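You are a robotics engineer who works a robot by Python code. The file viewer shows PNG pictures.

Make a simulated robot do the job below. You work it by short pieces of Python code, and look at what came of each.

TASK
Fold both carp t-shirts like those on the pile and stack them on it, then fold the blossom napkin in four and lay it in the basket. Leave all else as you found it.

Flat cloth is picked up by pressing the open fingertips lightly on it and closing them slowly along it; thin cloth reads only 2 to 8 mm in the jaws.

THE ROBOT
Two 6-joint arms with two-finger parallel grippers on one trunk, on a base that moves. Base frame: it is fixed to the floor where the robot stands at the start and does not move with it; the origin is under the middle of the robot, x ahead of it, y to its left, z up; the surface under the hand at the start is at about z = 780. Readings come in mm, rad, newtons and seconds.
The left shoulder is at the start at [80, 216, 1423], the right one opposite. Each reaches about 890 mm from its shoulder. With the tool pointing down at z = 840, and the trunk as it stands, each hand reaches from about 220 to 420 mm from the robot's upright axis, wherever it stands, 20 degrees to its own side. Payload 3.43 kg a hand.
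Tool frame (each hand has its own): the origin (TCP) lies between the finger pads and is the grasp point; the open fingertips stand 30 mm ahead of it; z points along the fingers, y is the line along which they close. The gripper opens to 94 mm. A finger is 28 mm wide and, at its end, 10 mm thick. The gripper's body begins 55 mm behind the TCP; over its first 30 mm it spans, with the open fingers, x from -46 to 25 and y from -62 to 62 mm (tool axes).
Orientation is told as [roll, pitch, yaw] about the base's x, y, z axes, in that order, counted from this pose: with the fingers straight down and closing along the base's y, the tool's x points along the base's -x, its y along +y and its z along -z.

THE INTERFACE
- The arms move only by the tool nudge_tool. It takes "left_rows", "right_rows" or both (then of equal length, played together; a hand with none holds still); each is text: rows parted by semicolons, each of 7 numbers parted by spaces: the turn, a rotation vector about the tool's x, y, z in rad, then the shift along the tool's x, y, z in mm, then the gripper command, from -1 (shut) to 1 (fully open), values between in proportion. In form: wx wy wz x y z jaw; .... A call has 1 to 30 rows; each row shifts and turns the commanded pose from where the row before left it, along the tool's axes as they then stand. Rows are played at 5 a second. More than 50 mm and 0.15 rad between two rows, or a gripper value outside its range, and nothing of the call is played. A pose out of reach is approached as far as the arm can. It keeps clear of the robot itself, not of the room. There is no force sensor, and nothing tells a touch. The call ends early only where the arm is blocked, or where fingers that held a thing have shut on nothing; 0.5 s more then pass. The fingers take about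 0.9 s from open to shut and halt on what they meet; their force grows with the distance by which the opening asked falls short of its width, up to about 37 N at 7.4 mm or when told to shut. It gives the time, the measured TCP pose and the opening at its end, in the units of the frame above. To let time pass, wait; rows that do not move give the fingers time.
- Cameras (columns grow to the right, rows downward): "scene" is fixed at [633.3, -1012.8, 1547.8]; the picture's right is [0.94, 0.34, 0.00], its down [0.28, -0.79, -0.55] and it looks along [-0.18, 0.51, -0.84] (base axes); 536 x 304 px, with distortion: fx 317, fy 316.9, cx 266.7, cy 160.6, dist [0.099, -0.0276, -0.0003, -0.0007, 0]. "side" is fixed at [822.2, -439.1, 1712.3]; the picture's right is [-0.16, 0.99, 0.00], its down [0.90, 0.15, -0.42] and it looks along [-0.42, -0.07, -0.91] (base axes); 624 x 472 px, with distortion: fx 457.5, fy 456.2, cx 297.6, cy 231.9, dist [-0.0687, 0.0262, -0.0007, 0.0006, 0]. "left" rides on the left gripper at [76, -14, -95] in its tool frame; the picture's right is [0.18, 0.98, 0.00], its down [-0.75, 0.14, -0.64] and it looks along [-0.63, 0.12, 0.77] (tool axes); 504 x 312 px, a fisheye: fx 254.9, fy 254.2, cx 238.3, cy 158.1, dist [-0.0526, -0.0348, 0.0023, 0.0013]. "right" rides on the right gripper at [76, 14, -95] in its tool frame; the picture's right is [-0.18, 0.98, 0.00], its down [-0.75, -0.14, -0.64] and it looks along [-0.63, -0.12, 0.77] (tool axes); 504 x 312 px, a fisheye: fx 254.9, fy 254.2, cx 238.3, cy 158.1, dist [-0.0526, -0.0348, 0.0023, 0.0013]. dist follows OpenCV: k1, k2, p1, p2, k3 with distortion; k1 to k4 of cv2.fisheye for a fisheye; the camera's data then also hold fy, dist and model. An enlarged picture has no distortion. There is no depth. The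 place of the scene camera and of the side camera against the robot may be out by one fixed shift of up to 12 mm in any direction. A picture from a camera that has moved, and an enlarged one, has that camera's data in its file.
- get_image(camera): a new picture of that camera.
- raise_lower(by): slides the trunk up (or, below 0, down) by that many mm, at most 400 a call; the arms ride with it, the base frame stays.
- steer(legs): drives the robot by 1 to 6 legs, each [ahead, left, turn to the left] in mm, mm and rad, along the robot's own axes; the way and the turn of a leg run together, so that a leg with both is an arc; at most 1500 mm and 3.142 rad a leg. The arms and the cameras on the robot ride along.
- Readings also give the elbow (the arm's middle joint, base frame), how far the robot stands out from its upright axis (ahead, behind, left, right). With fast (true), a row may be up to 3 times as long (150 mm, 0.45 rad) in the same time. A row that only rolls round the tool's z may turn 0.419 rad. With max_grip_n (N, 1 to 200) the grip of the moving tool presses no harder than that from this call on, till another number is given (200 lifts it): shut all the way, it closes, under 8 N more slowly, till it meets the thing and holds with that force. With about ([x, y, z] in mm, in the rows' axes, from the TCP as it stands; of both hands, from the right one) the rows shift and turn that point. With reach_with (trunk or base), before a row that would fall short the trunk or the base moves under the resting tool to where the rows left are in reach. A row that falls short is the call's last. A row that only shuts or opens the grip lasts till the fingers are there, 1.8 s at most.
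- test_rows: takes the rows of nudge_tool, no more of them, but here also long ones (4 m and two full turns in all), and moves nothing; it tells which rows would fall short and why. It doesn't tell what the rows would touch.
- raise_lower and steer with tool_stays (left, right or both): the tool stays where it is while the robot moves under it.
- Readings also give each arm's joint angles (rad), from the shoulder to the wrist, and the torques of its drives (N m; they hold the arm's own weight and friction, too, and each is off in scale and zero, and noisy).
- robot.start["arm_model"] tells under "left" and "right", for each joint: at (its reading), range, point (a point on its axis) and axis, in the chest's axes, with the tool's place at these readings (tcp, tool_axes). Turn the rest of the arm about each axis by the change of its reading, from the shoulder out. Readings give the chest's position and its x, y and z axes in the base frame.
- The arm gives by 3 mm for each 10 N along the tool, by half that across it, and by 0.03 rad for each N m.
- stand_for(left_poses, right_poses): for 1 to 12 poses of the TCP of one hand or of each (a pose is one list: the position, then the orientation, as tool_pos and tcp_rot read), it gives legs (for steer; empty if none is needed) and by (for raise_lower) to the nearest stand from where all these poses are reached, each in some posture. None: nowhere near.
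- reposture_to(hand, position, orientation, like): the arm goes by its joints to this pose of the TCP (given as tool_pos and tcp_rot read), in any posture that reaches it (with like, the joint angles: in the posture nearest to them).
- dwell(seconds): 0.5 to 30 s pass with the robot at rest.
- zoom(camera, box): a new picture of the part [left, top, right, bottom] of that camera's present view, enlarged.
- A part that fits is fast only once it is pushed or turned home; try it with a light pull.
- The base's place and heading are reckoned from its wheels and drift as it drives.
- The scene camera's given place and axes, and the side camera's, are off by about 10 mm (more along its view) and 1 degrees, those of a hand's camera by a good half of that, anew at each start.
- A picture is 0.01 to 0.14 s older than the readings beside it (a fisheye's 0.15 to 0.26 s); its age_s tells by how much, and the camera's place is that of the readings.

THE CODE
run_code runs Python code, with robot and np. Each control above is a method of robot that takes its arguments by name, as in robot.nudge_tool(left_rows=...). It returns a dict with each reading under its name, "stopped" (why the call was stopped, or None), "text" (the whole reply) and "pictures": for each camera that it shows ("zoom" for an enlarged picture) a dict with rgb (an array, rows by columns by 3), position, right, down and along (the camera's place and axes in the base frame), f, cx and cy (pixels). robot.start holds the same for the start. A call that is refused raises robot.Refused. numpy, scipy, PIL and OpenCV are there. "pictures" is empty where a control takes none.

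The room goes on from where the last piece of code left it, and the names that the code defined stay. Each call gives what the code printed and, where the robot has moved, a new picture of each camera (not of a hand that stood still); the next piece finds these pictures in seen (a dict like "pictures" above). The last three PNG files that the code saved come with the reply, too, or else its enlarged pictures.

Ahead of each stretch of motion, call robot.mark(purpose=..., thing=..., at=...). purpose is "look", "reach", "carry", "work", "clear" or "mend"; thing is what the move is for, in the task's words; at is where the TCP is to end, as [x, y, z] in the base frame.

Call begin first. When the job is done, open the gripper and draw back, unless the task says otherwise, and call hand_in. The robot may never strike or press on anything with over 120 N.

Request:
begin()

```text
The code runs in /workdir/runs/start0.
time_s: 0.0
left_tool_pos: [455.2, -70.8, 987.4]
left_tcp_rot: [-0.002, -0.002, -0.004]
left_gripper_width: 93.9
left_joint angles: [-0.653, 0.372, 0.0, 1.614, 0.0, -1.983, 0.649]
left_joint torques: [0.6, 12.01, 1.07, 8.61, 0.03, 0.11, -0.03]
left_elbow: [212.0, 115.0, 1099.0]
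right_tool_pos: [306.7, -410.0, 948.8]
right_tcp_rot: [0.0, -0.002, -0.002]
right_gripper_width: 93.9
right_joint angles: [0.709, -0.12, 0.0, 2.11, 0.0, -1.988, -0.709]
right_joint torques: [-0.4, 5.19, -0.41, 8.47, -0.13, 0.04, -0.04]
right_elbow: [75.0, -211.0, 1059.0]
trunk travel left (down, up): [-755.0, 85.0]
robot x, y, heading: [3.5, -1.3, 0.003]
stands out: [510.0, 330.0, 310.0, 470.0]
chest position: [0.2, -0.1, 1423.0]
chest axes: [[1.0, 0.0, -0.0002], [0.0, 1.0, 0.0001], [0.0002, -0.0001, 1.0]]
at 0 s; pictures: scene, right, left, side
```

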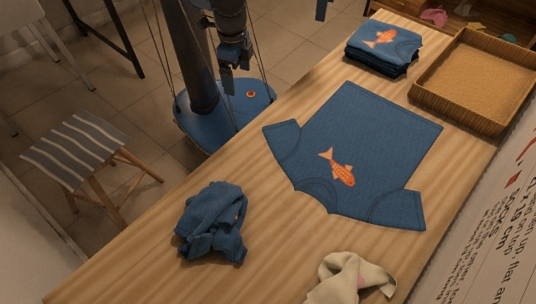

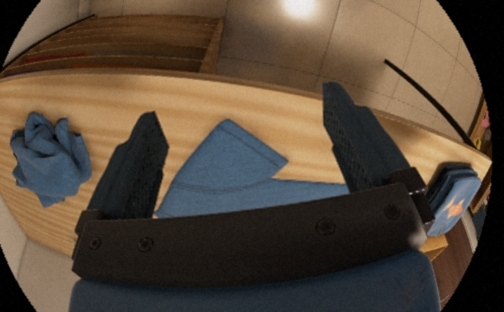

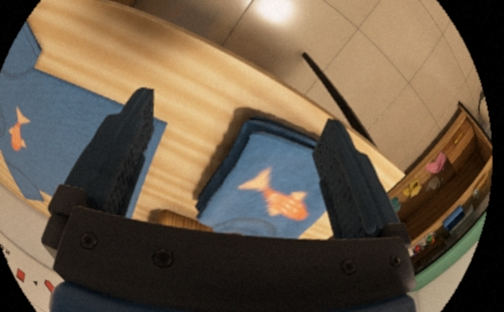

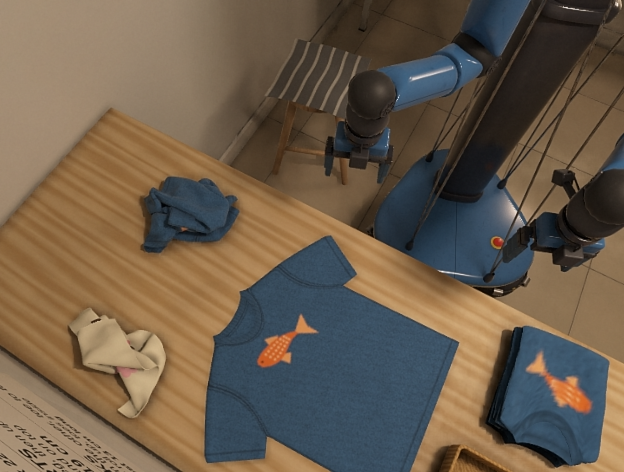

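```python
import numpy as np, cv2
from PIL import Image
print(robot.start.keys())
for k,v in robot.start['pictures'].items():
    print(k,{a:(b if a!='rgb' else b.shape) for a,b in v.items()})
print(robot.start['arm_model'])
r=robot.zoom(camera='side',box=[460,300,624,472]); Image.fromarray(r['pictures']['zoom']['rgb']).save('a.png')
print({a:(b if a!='rgb' else b.shape) for a,b in r['pictures']['zoom'].items()})
r=robot.zoom(camera='scene',box=[330,0,536,150]); Image.fromarray(r['pictures']['zoom']['rgb']).save('b.png')
r=robot.zoom(camera='side',box=[40,150,280,440]); Image.fromarray(r['pictures']['zoom']['rgb']).save('c.png')
```

```text
dict_keys(['stopped', 'text', 'time_s', 'left_tool_pos', 'left_tcp_rot', 'left_gripper_width', 'left_joint angles', 'left_joint torques', 'left_elbow', 'right_tool_pos', 'right_tcp_rot', 'right_gripper_width', 'right_joint angles', 'right_joint torques', 'right_elbow', 'trunk travel left (down, up)', 'robot x, y, heading', 'stands out', 'chest position', 'chest axes', 'pictures', 'arm_model'])
scene {'position': array([  633.3, -1012.8,  1547.8]), 'right': array([0.9411, 0.3382, 0.    ]), 'down': array([ 0.2832, -0.7879, -0.5469]), 'along': array([-0.185 ,  0.5147, -0.8372]), 'f': 317.0, 'cx': 266.7, 'cy': 160.6, 'fy': 316.9, 'dist': array([ 0.099 , -0.0276, -0.0003, -0.0007,  0.    ]), 'model': 'radial', 'age_s': 0.115, 'rgb': (304, 536, 3)}
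right {'position': array([ 231.4, -395.1, 1044.4]), 'right': array([ 1.850e-01,  9.827e-01, -6.000e-04]), 'down': array([ 0.7534, -0.1415,  0.6422]), 'along': array([ 0.631 , -0.1193, -0.7665]), 'f': 254.9, 'cx': 238.3, 'cy': 158.1, 'fy': 254.2, 'dist': array([-0.0526, -0.0348,  0.0023,  0.0013]), 'model': 'fisheye', 'age_s': 0.187, 'rgb': (312, 504, 3)}
left {'position': array([ 378.6,  -85.5, 1082.1]), 'right': array([-0.1814,  0.9834, -0.0015]), 'down': array([0.7536, 0.1401, 0.6422]), 'along': array([ 0.6318,  0.1154, -0.7665]), 'f': 254.9, 'cx': 238.3, 'cy': 158.1, 'fy': 254.2, 'dist': array([-0.0526, -0.0348,  0.0023,  0.0013]), 'model': 'fisheye', 'age_s': 0.216, 'rgb': (312, 504, 3)}
side {'position': array([ 822.2, -439.1, 1712.3]), 'right': array([-0.16  ,  0.9871,  0.    ]), 'down': array([ 0.8952,  0.1451, -0.4213]), 'along': array([-0.4159, -0.0674, -0.9069]), 'f': 457.5, 'cx': 297.6, 'cy': 231.9, 'fy': 456.2, 'dist': array([-0.0687,  0.0262, -0.0007,  0.0006,  0.    ]), 'model': 'radial', 'age_s': 0.098, 'rgb': (472, 624, 3)}
{'left': {'at': [-0.65223, 0.37088, 0.0, 1.61391, 0.0, -1.98304, 0.64926], 'range': [[-1.8675, 1.8675], [-1.15192, 2.16421], [0.0, 0.0], [0.03491, 2.56563], [-2.86234, 2.86234], [-2.00713, 2.00713], [-3.00197, 3.00197]], 'point': [[79.7, 215.8, 102.1], [79.8, 215.8, 0.2], [111.1, 191.8, -101.1], [211.6, 115.1, -324.1], [297.4, 49.6, -317.1], [454.5, -70.4, -230.2], [454.6, -70.5, -300.2]], 'axis': [[-0.0002, 0.0001, 1.0], [-0.6069, -0.7948, 0.0], [0.0, 0.0, 0.0], [-0.6069, -0.7948, 0.0], [-0.7275, 0.5556, -0.4025], [-0.6069, -0.7948, -0.0001], [-0.0017, 0.0012, 1.0]], 'slides': [False, False, False, False, False, False, False], 'tcp': [454.9, -70.7, -435.2], 'tool_axes': [[-1.0, 0.0029, -0.0017], [0.0029, 1.0, -0.0012], [0.0017, -0.0012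, -1.0]]}, 'right': {'at': [0.7093, -0.12113, 0.0, 2.1101, 0.00052, -1.98793, -0.70791], 'range': [[-1.8675, 1.8675], [-1.15192, 2.16421], [0.0, 0.0], [0.03491, 2.56563], [-2.86234, 2.86234], [-2.00713, 2.00713], [-3.00197, 3.00197]], 'point': [[79.7, -215.5, 102.1], [79.8, -215.5, 0.2], [69.8, -207.0, -107.7], [74.5, -211.0, -364.0], [156.4, -281.2, -356.5], [306.1, -409.7, -268.8], [306.2, -409.8, -338.8]], 'axis': [[0.0002, -0.0001, -1.0], [-0.6513, -0.7588, 0.0], [0.0, 0.0, 0.0], [-0.6513, -0.7588, 0.0], [0.6933, -0.5951, 0.4064], [-0.6511, -0.759, -0.0006], [0.0013, -0.0004, -1.0]], 'slides': [False, False, False, False, False, False, False], 'tcp': [306.3, -409.8, -473.8], 'tool_axes': [[-1.0, 0.0012, -0.0013], [0.0012, 1.0, -0.0004], [0.0013, -0.0004, -1.0]]}}
{'position': array([ 822.2, -439.1, 1712.3]), 'right': array([-0.16  ,  0.9871,  0.    ]), 'down': array([ 0.8952,  0.1451, -0.4213]), 'along': array([-0.4159, -0.0674, -0.9069]), 'f': 1184.8, 'cx': -261.2, 'cy': -178.9, 'age_s': 0.098, 'rgb': (471, 624, 3)}
at 0 s; pictures: a.png, b.png, c.png
```

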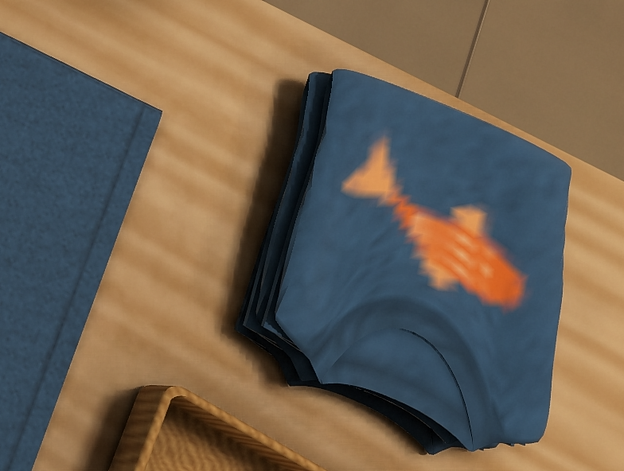

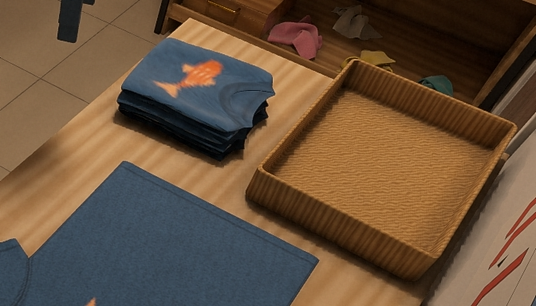

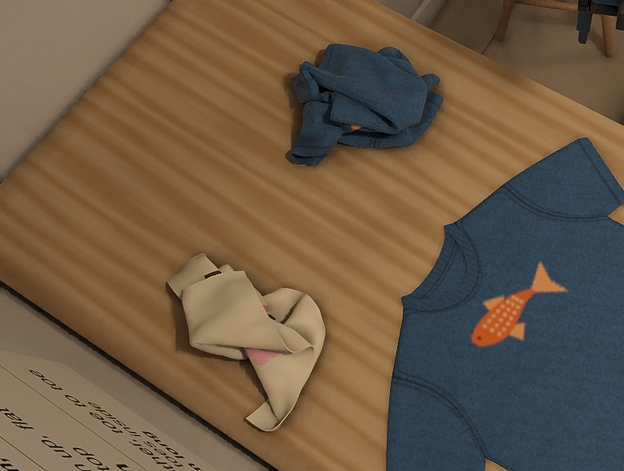

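```python
def proj(cam,P):
    P=np.asarray(P,float); d=P-cam['position']
    x=d@cam['right']; y=d@cam['down']; z=d@cam['along']
    fy=cam.get('fy',cam['f']); m=cam.get('model')
    if m=='fisheye':
        r=np.hypot(x,y); th=np.arctan2(r,z); k=cam['dist']
        thd=th*(1+k[0]*th**2+k[1]*th**4+k[2]*th**6+k[3]*th**8)
        s=thd/np.maximum(r,1e-9); u=cam['f']*x*s+cam['cx']; v=fy*y*s+cam['cy']
        u=np.where(th>1.35,-1e4,u)
        return np.stack([u,v],-1)
    a=x/z;b=y/z
    if m=='radial':
        k1,k2,p1,p2,k3=cam['dist']; r2=a*a+b*b; g=1+k1*r2+k2*r2*r2+k3*r2**3
        a,b=a*g+2*p1*a*b+p2*(r2+2*a*a), b*g+p1*(r2+2*b*b)+2*p2*a*b
        a=np.where(r2>1.6,1e3,a)
    a=np.where(z<=0,1e3,a)
    return np.stack([cam['f']*a+cam['cx'],fy*b+cam['cy']],-1)
def ray(cam,uv):
    K=np.array([[cam['f'],0,cam['cx']],[0,cam.get('fy',cam['f']),cam['cy']],[0,0,1.]])
    p=np.array(uv,float).reshape(-1,1,2); m=cam.get('model')
    if m=='fisheye': q=cv2.fisheye.undistortPoints(p,K,np.array(cam['dist'],float))
    elif m=='radial': q=cv2.undistortPoints(p,K,np.array(cam['dist'],float))
    else: q=cv2.undistortPoints(p,K,None)
    q=q.reshape(-1,2); d=q[:,:1]*cam['right']+q[:,1:]*cam['down']+cam['along']
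    return d/np.linalg.norm(d,axis=1,keepdims=True)
def hit(cam,uv,z=780):
    d=ray(cam,uv); t=(z-cam['position'][2])/d[:,2]
    return (cam['position']+d*t[:,None]).round(1)
def tri(obs):
    A=np.zeros((3,3));b=np.zeros(3);L=[]
    for cam,uv in obs:
        d=ray(cam,uv)[0]; M=np.eye(3)-np.outer(d,d); A+=M; b+=M@cam['position'];L.append((M,cam['position']))
    P=np.linalg.solve(A,b)
    return P.round(1),[round(float(np.linalg.norm(M@(P-c))),1) for M,c in L]
def top(cam,x0,x1,y0,y1,z=780,s=1.0,grid=100):
    # up = +x, left = +y
    W=int((y1-y0)*s);H=int((x1-x0)*s)
    yy=y1-(np.arange(W))/s; xx=x1-(np.arange(H))/s
    X,Y=np.meshgrid(xx,yy,indexing='ij'); P=np.stack([X,Y,np.full_like(X,z)],-1)
    uv=proj(cam,P).astype(np.float32)
    im=cv2.remap(cam['rgb'],uv[...,0],uv[...,1],cv2.INTER_CUBIC).copy()
    if grid:
        for x in range(int(np.ceil(x0/grid)*grid),int(x1)+1,grid):
            r=int((x1-x)*s); ov=im.copy(); cv2.line(ov,(0,r),(W,r),(255,255,255),1); im=cv2.addWeighted(ov,.3,im,.7,0); cv2.putText(im,str(x),(2,r-2),0,.4,(255,255,0),1)
        for y in range(int(np.ceil(y0/grid)*grid),int(y1)+1,grid):
            c=int((y1-y)*s); ov=im.copy(); cv2.line(ov,(c,0),(c,H),(255,255,255),1); im=cv2.addWeighted(ov,.3,im,.7,0); cv2.putText(im,str(y),(c+2,12),0,.4,(255,255,0),1)
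    return im
def save(im,n): Image.fromarray(im).save(n)
S=robot.start['pictures']
save(top(S['side'],-100,1100,-1200,300,s=.8),'a.png')
save(top(S['scene'],-100,1100,-1200,300,s=.8),'b.png')
r=robot.zoom(camera='scene',box=[400,90,536,304]); save(r['pictures']['zoom']['rgb'],'c.png')
```

```text
at 0 s; pictures: a.png, b.png, c.png
```

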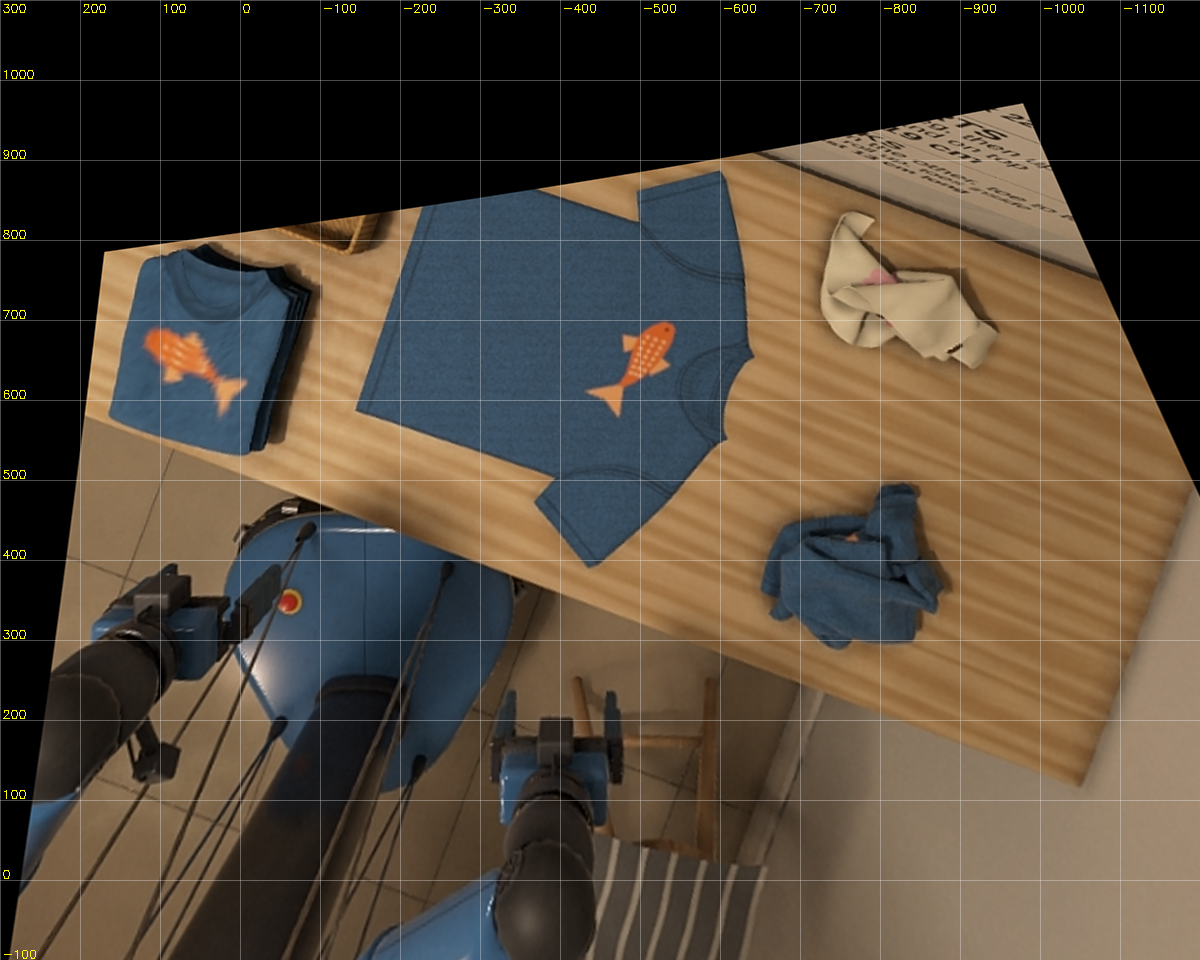

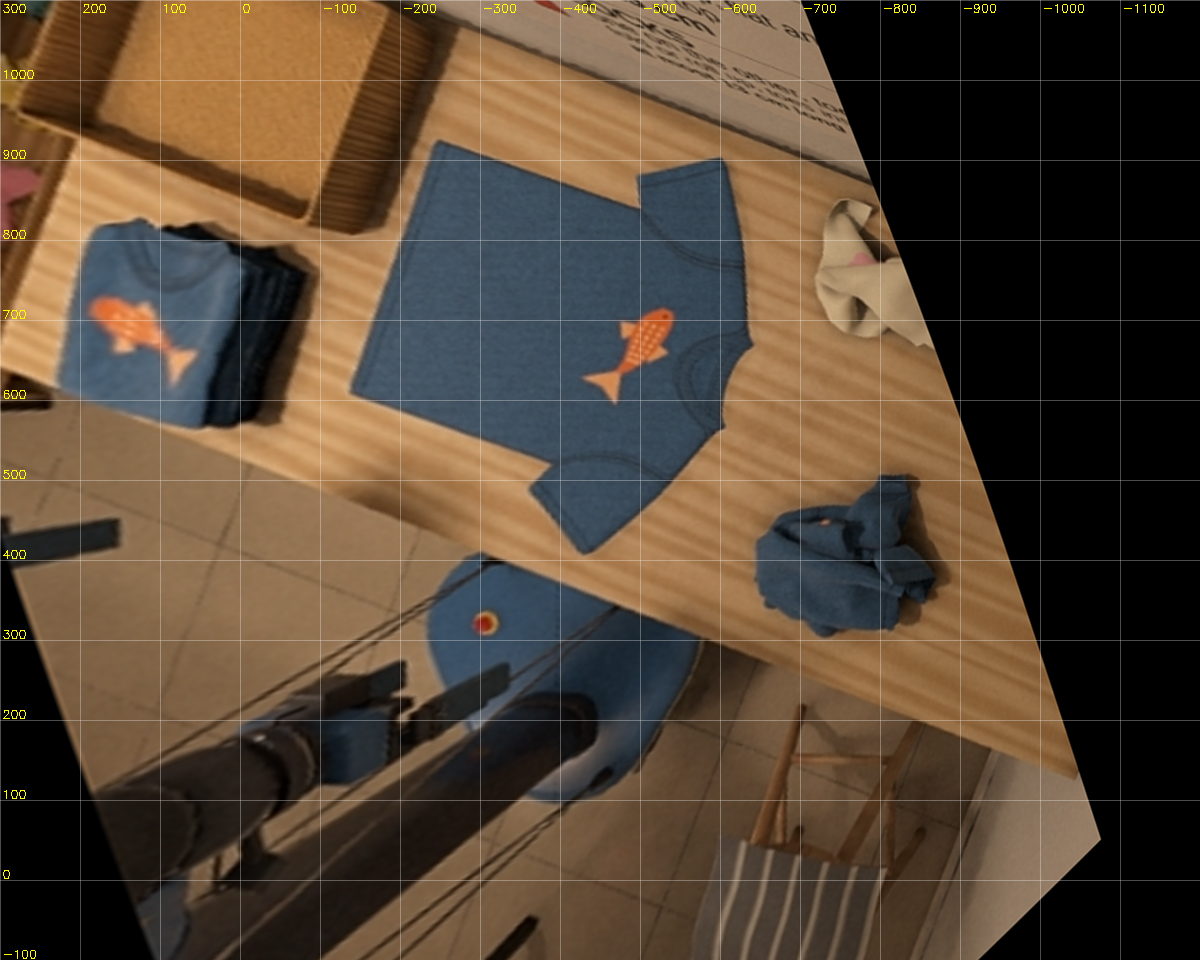

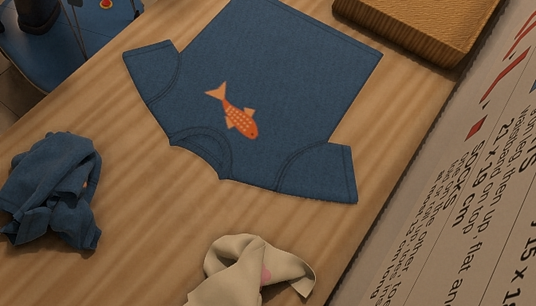

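```python
A=np.radians(-20.2)
eX=np.array([np.cos(A),np.sin(A),0]); eY=np.array([-np.sin(A),np.cos(A),0]); eZ=np.array([0,0,1.])
def T2B(p): p=np.asarray(p,float); return p[...,0:1]*eX+p[...,1:2]*eY+p[...,2:3]*eZ
def B2T(p): p=np.asarray(p,float); return np.stack([p@eX,p@eY,p@eZ],-1).round(1)
print(B2T([[580,195,780],[120,-1050,780],[905,-650,780],[755,-1070,780]]))
def wall(cam,X,y0,y1,z0,z1,s=1.5):
    yy=y1-np.arange(int((y1-y0)*s))/s; zz=z1-np.arange(int((z1-z0)*s))/s
    Z,Y=np.meshgrid(zz,yy,indexing='ij'); P=T2B(np.stack([np.full_like(Y,X),Y,Z],-1))
    uv=proj(cam,P).astype(np.float32)
    return cv2.remap(cam['rgb'],uv[...,0],uv[...,1],cv2.INTER_CUBIC)
def multi(camname,boxes):
    return [robot.zoom(camera=camname,box=b)['pictures']['zoom'] for b in boxes]
zs=multi('scene',[[x,y,x+90,y+51] for x in (400,446) for y in range(90,254,40)]+[[400,253,490,304],[446,253,536,304]])
def mosaic(f,cams):
    out=None
    for c in cams:
        im=f(c); c2=dict(c); c2['rgb']=np.full_like(c['rgb'],255); m=f(c2)[...,0]>=255
        m=cv2.erode(m.astype(np.uint8),np.ones((3,3),np.uint8))>0
        if out is None: out=np.zeros_like(im)
        out[m]=im[m]
    return out
save(mosaic(lambda c:wall(c,1090,-600,400,780,1400,1.2),[S['scene']]+zs),'a.png')
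zs2=multi('side',[[0,330,104,410],[0,392,104,472],[70,392,174,472]])
save(mosaic(lambda c:wall(c,1080,-900,-100,780,1300,1.2),[S['side']]+zs2),'b.png')
```

```text
[[ 477.   383.3  780. ]
 [ 475.2 -944.   780. ]
 [1073.8 -297.5  780. ]
 [1078.  -743.5  780. ]]
at 0 s; pictures: a.png, b.png
```

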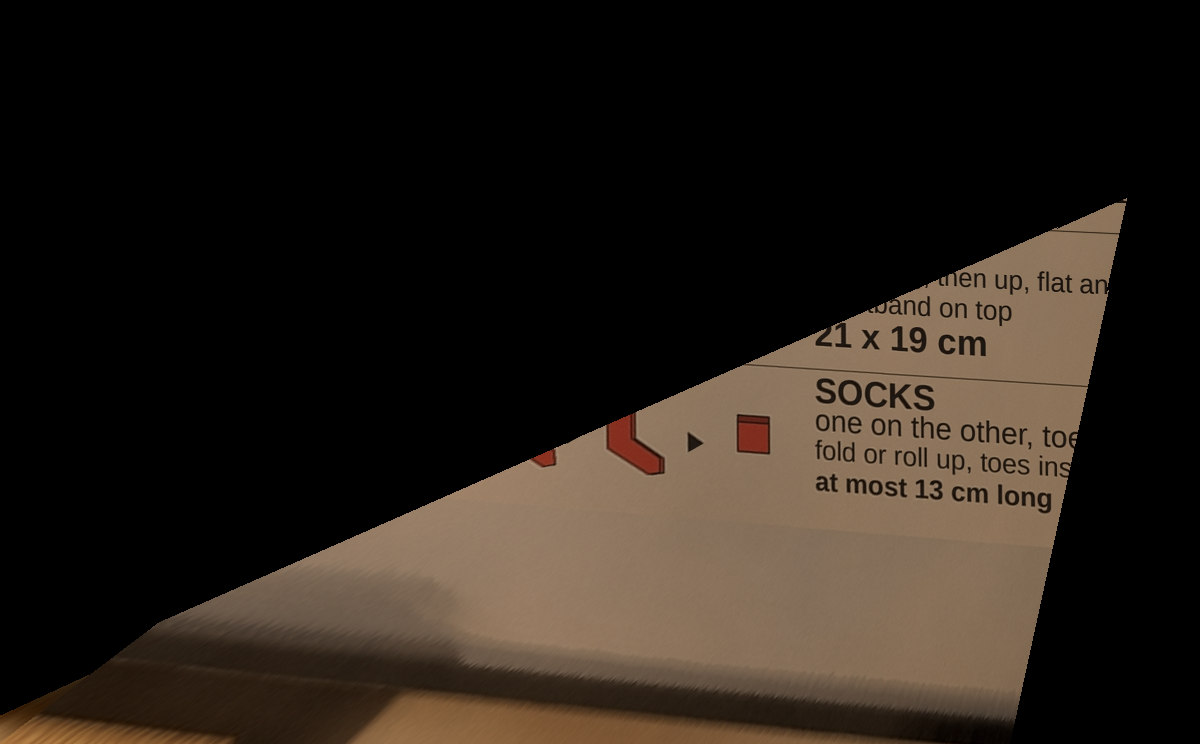

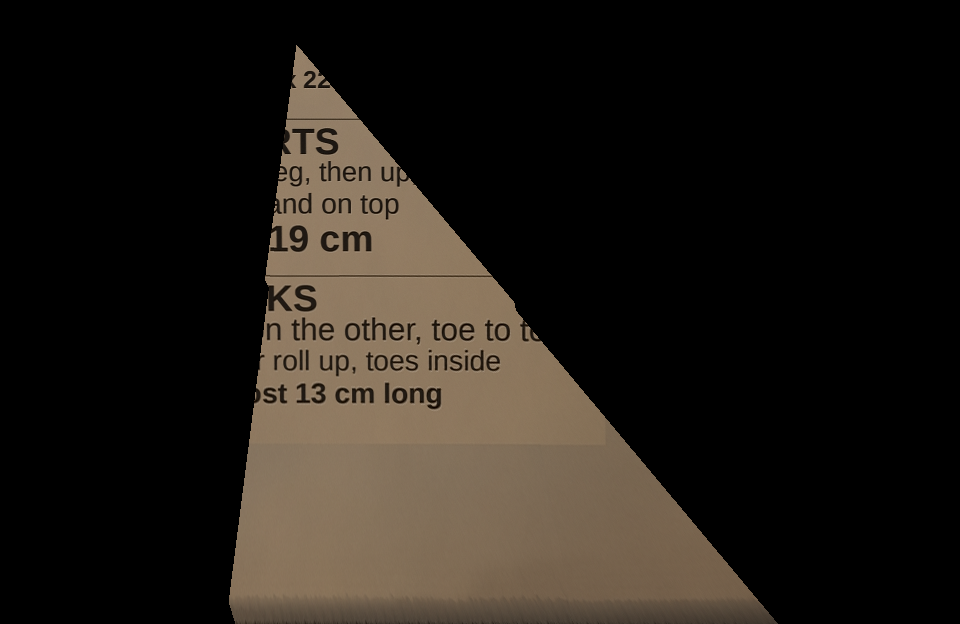

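```python
def topT(cam,x0,x1,y0,y1,z=780,s=1.0):
    W=int((y1-y0)*s);H=int((x1-x0)*s)
    yy=y1-(np.arange(W))/s; xx=x1-(np.arange(H))/s
    X,Y=np.meshgrid(xx,yy,indexing='ij'); P=T2B(np.stack([X,Y,np.full_like(X,z)],-1))
    uv=proj(cam,P).astype(np.float32)
    return cv2.remap(cam['rgb'],uv[...,0],uv[...,1],cv2.INTER_CUBIC).copy()
def gridT(im,x0,x1,y0,y1,s,grid=50):
    H,W=im.shape[:2]; ov=im.copy()
    for x in range(int(np.ceil(x0/grid)*grid),int(x1)+1,grid): cv2.line(ov,(0,int((x1-x)*s)),(W,int((x1-x)*s)),(255,255,255),1)
    for y in range(int(np.ceil(y0/grid)*grid),int(y1)+1,grid): cv2.line(ov,(int((y1-y)*s),0),(int((y1-y)*s),H),(255,255,255),1)
    im=cv2.addWeighted(ov,.18,im,.82,0)
    for x in range(int(np.ceil(x0/grid)*grid),int(x1)+1,grid): cv2.putText(im,str(x),(2,int((x1-x)*s)-2),0,.4,(255,255,0),1)
    for y in range(int(np.ceil(y0/grid)*grid),int(y1)+1,grid): cv2.putText(im,str(y),(int((y1-y)*s)+2,12),0,.4,(255,255,0),1)
    return im
def zoomT(name,x0,x1,y0,y1,z=780,cam=None):
    cam=cam or robot.get_image(camera=name)['pictures'][name]
    uv=proj(cam,T2B([[x,y,zz] for x in (x0,x1) for y in (y0,y1) for zz in (z,z+40)]))
    H,W=cam['rgb'].shape[:2]
    b=[max(0,uv[:,0].min()),max(0,uv[:,1].min()),min(W,uv[:,0].max()),min(H,uv[:,1].max())]
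    if b[2]-b[0]<8 or b[3]-b[1]<8: return None
    return robot.zoom(camera=name,box=[int(v) for v in b])['pictures']['zoom']
def view(name,x0,x1,y0,y1,z=780,s=1.5,n=2,grid=50,gain=1.3):
    cam=robot.get_image(camera=name)['pictures'][name]
    xs=np.linspace(x0,x1,n+1);ys=np.linspace(y0,y1,n+1)
    cs=[zoomT(name,xs[i],xs[i+1],ys[j],ys[j+1],z,cam) for i in range(n) for j in range(n)]
    im=mosaic(lambda c:topT(c,x0,x1,y0,y1,z,s),[cam]+[c for c in cs if c])
    im=np.clip(im*gain,0,255).astype(np.uint8)
    return gridT(im,x0,x1,y0,y1,s,grid) if grid else im
zp1=robot.zoom(camera='scene',box=[338,14,428,84])['pictures']['zoom']
zp2=robot.zoom(camera='left',box=[185,100,345,245])['pictures']['zoom']
def gam(im,g=.6): return (255*(im/255.)**g).astype(np.uint8)
save(cv2.resize(gam(zp1['rgb']),None,fx=2,fy=2,interpolation=cv2.INTER_CUBIC),'a.png')
save(cv2.resize(gam(zp2['rgb']),None,fx=2,fy=2,interpolation=cv2.INTER_CUBIC),'b.png')
save(view('side',430,1100,-500,500,s=1.3),'c.png')
```

```text
at 0 s; pictures: a.png, b.png, c.png
```

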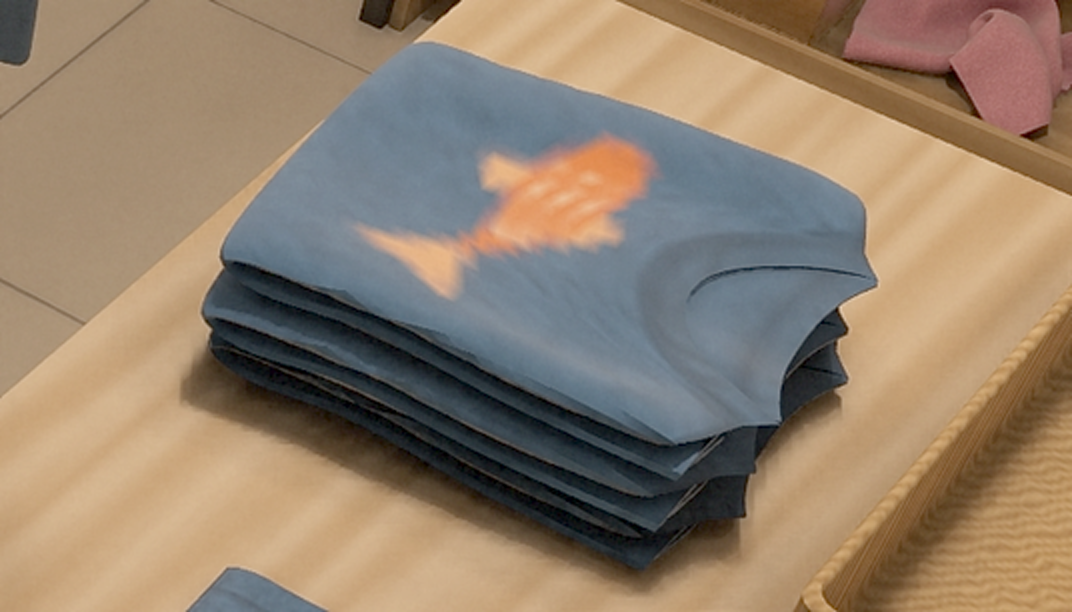

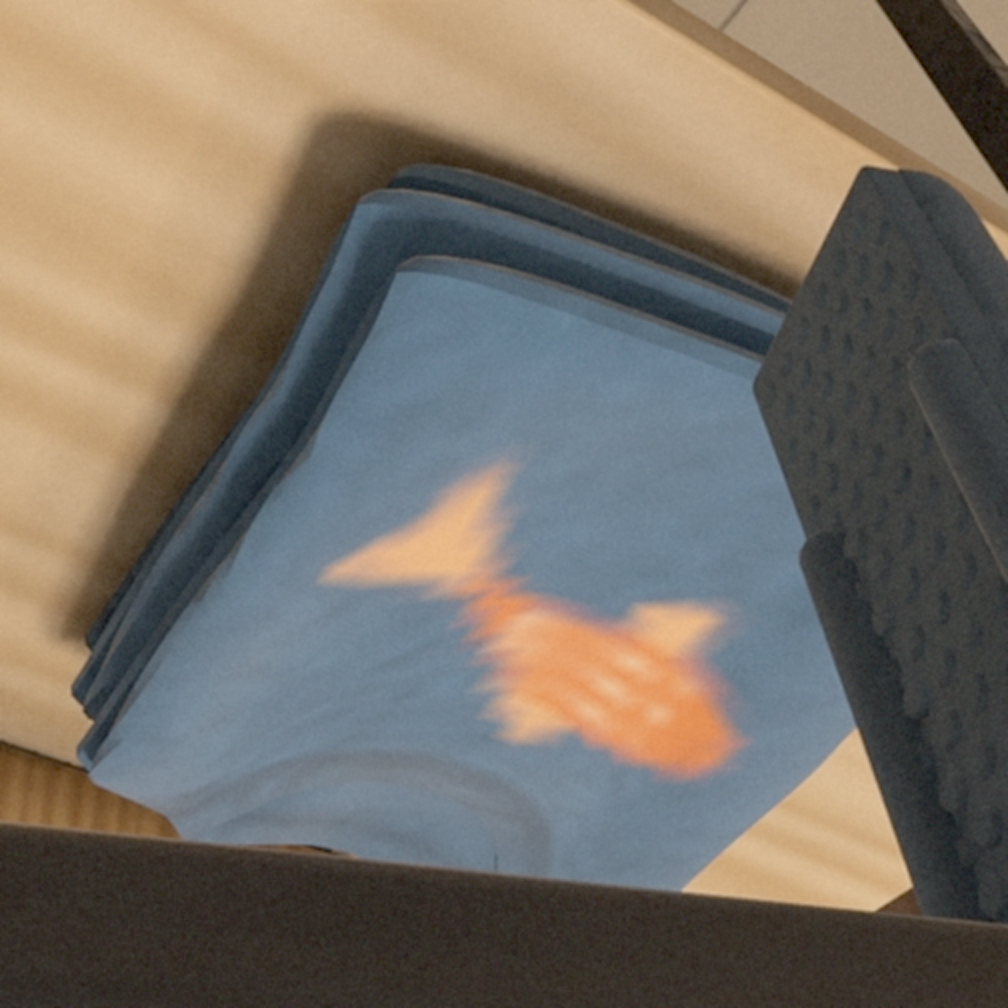

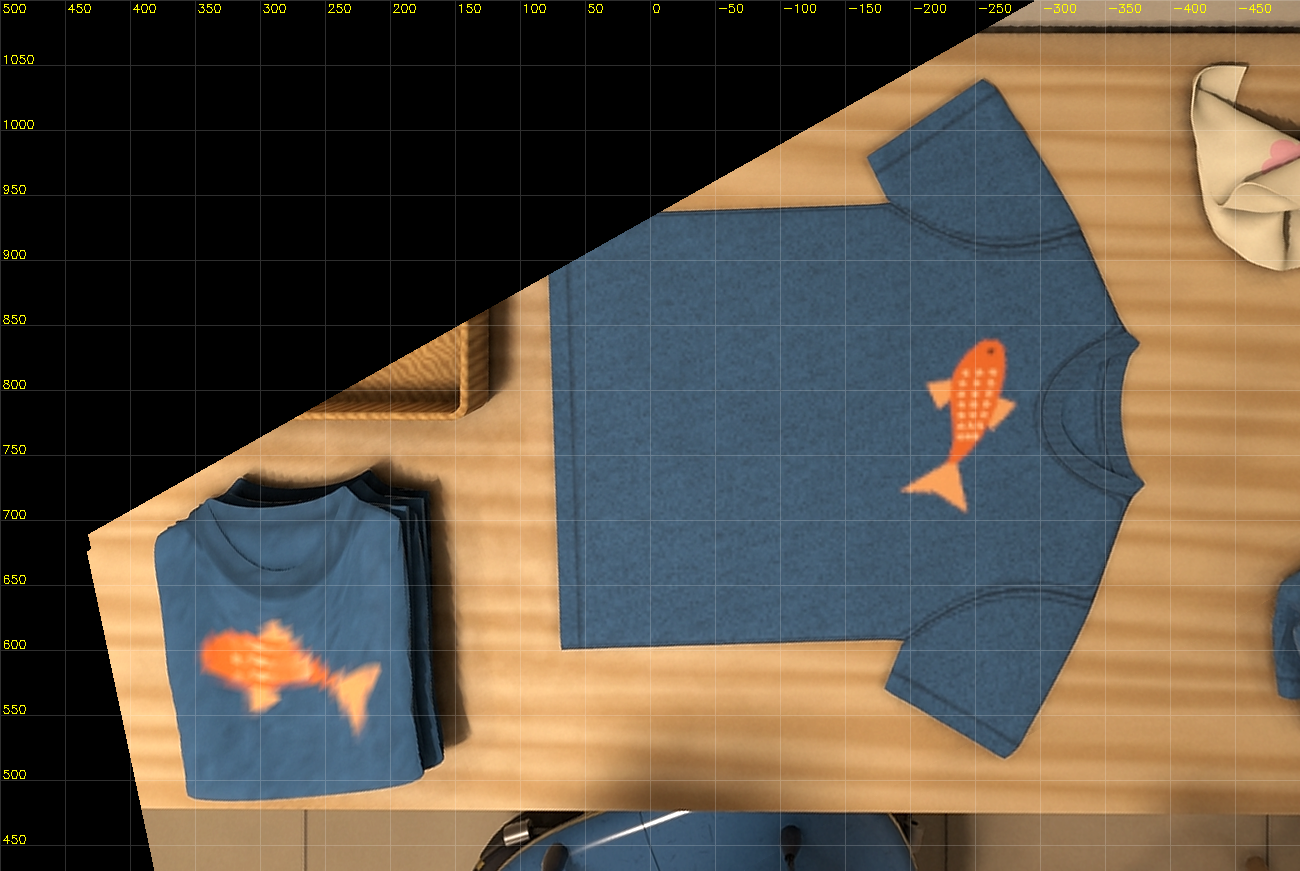

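```python
z1=robot.zoom(camera='right',box=[0,0,260,130])['pictures']['zoom']
z2=robot.zoom(camera='side',box=[250,0,624,320])['pictures']['zoom']
z3=robot.zoom(camera='scene',box=[0,0,330,230])['pictures']['zoom']
for z,n in ((z1,'a'),(z2,'b'),(z3,'c')): save(cv2.resize(gam(z['rgb'],.7),None,fx=2,fy=2,interpolation=cv2.INTER_CUBIC),n+'.png')
```

```text
at 0 s; pictures: a.png, b.png, c.png
```

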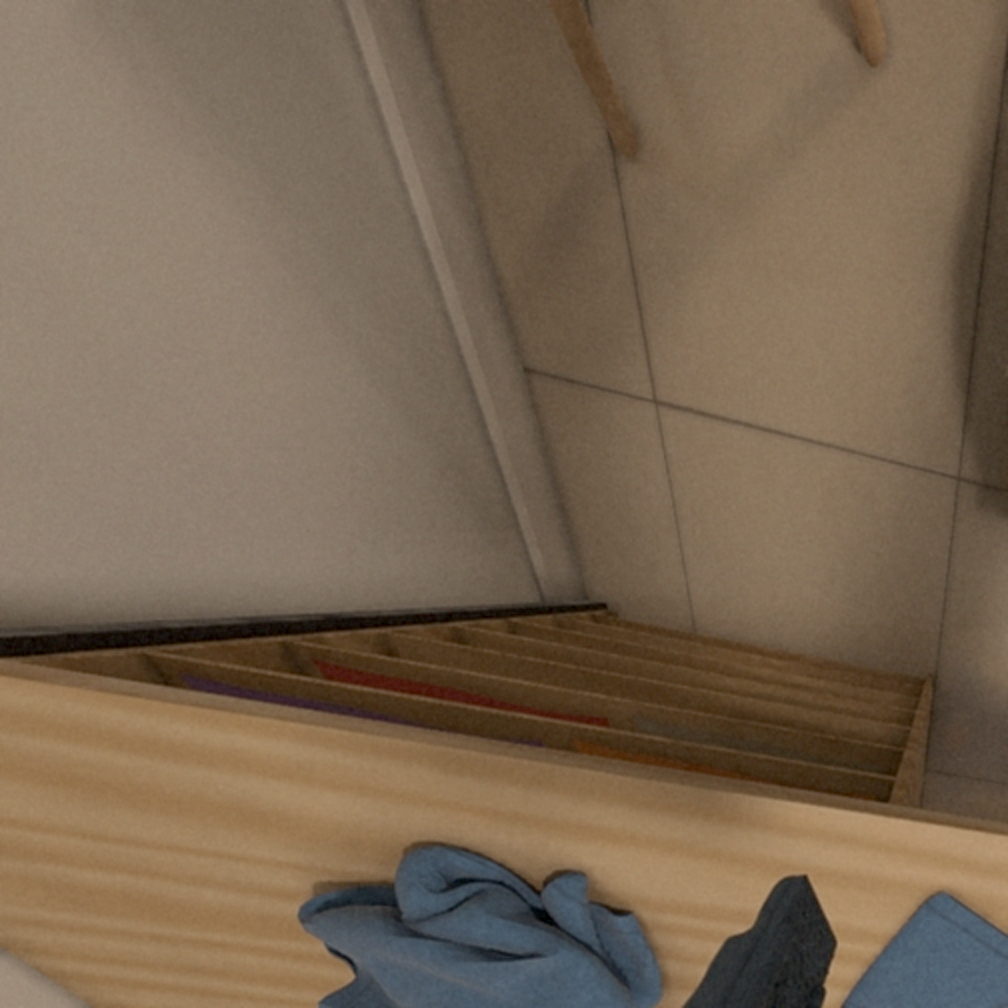

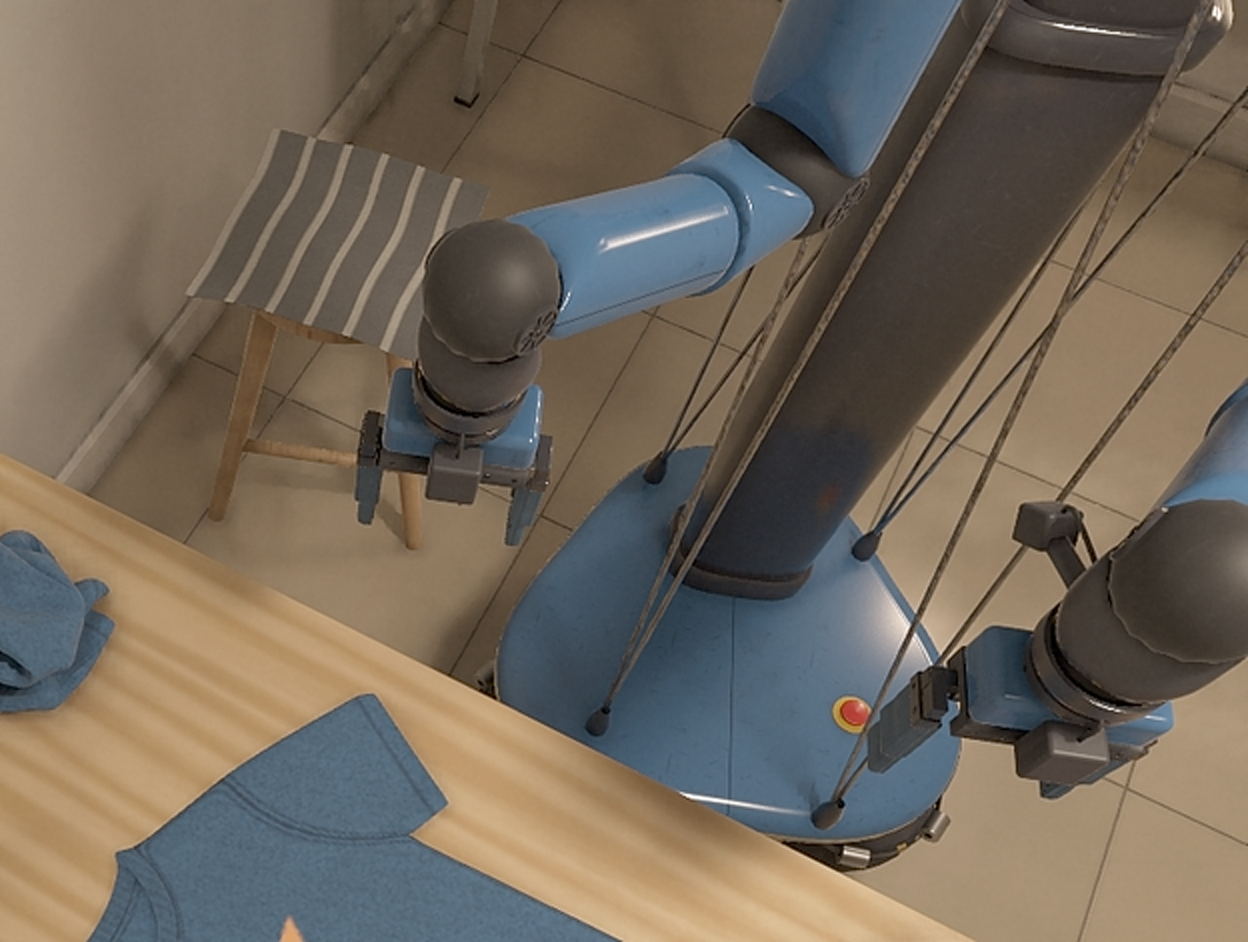

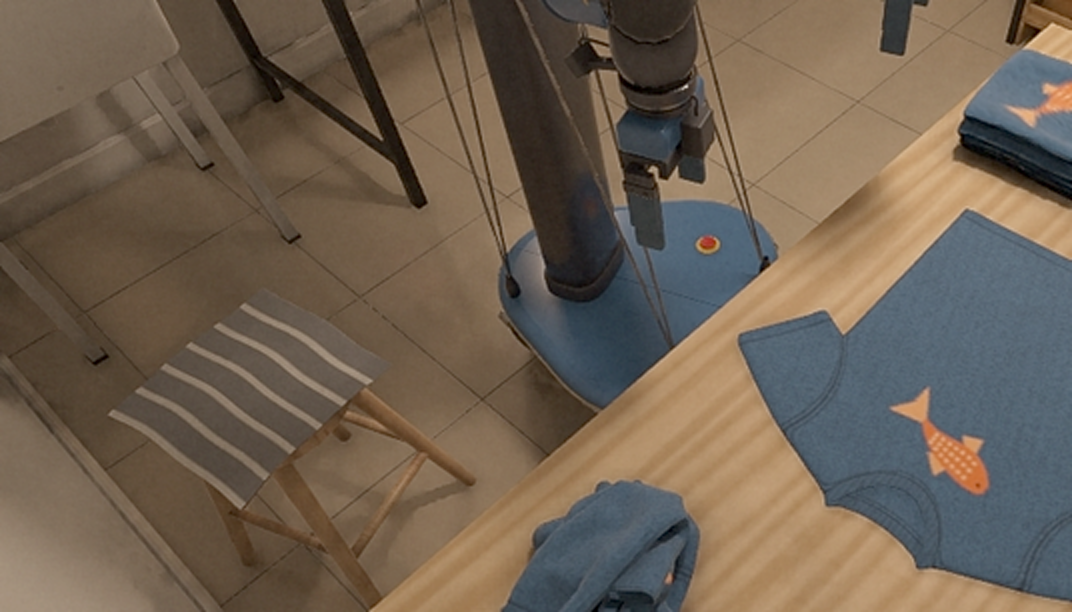

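```python
h=lambda cam,uv,z: B2T(hit(cam,np.array(uv)/2,z))
print('shelf floor',h(z1,[[932,677],[606,606],[630,158],[877,62]],0))
print('stool legs side',h(z2,[[216,518],[414,547]],0))
print('stool leg scene',h(z3,[[472,483],[342,437],[248,562]],0))
print('seat',B2T(tri([(z2,[188/2,293/2]),(z3,[242/2,508/2])])[0]))
print('estop',tri([(z2,[853/2,712/2]),(z3,[707/2,243/2])]))
print('stay foot L',tri([(z2,[826/2,817/2]),(z3,[765/2,268/2])]))
print('stay foot RB',tri([(z2,[654/2,472/2]),(z3,[513/2,290/2])]))
print('base rim',hit(z2,np.array([[497,680],[960,750],[830,840],[690,800],[935,825],[855,858],[482,688]])/2,200))
save(view('scene',430,1100,-500,500,s=1.3),'a.png')
save(gridT(topT(S['left'],430,1100,-500,500,s=1.3),430,1100,-500,500,1.3),'b.png')
save(gridT(topT(S['right'],430,1100,-500,500,s=1.3),430,1100,-500,500,1.3),'c.png')
```

```text
shelf floor [[ 500.1 -326.8    0. ]
 [ 489.1 -927.1    0. ]
 [  27.7 -754.9    0. ]
 [ -79.1 -461.6    0. ]]
stool legs side [[  32.8 -743.5    0. ]
 [ -71.3 -452.8    0. ]]
stool leg scene [[ -54.1 -434.3    0. ]
 [-353.2 -538.9    0. ]
 [-251.1 -828.9    0. ]]
seat [  32.6 -759.8  481.6]
estop (array([124.6, 122.4, 321.5]), [10.1, 10.1])
stay foot L (array([261. ,  86.9, 331. ]), [6.8, 6.8])
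stay foot RB (array([-174.7, -120. ,  323.5]), [8.7, 8.7])
base rim [[  79.1 -276.1  200. ]
 [  83.   307.   200. ]
 [ 229.1  143.8  200. ]
 [ 204.3  -26.   200. ]
 [ 189.   271.1  200. ]
 [ 247.3  173.3  200. ]
 [  93.5 -294.1  200. ]]
at 0 s; pictures: a.png, b.png, c.png
```

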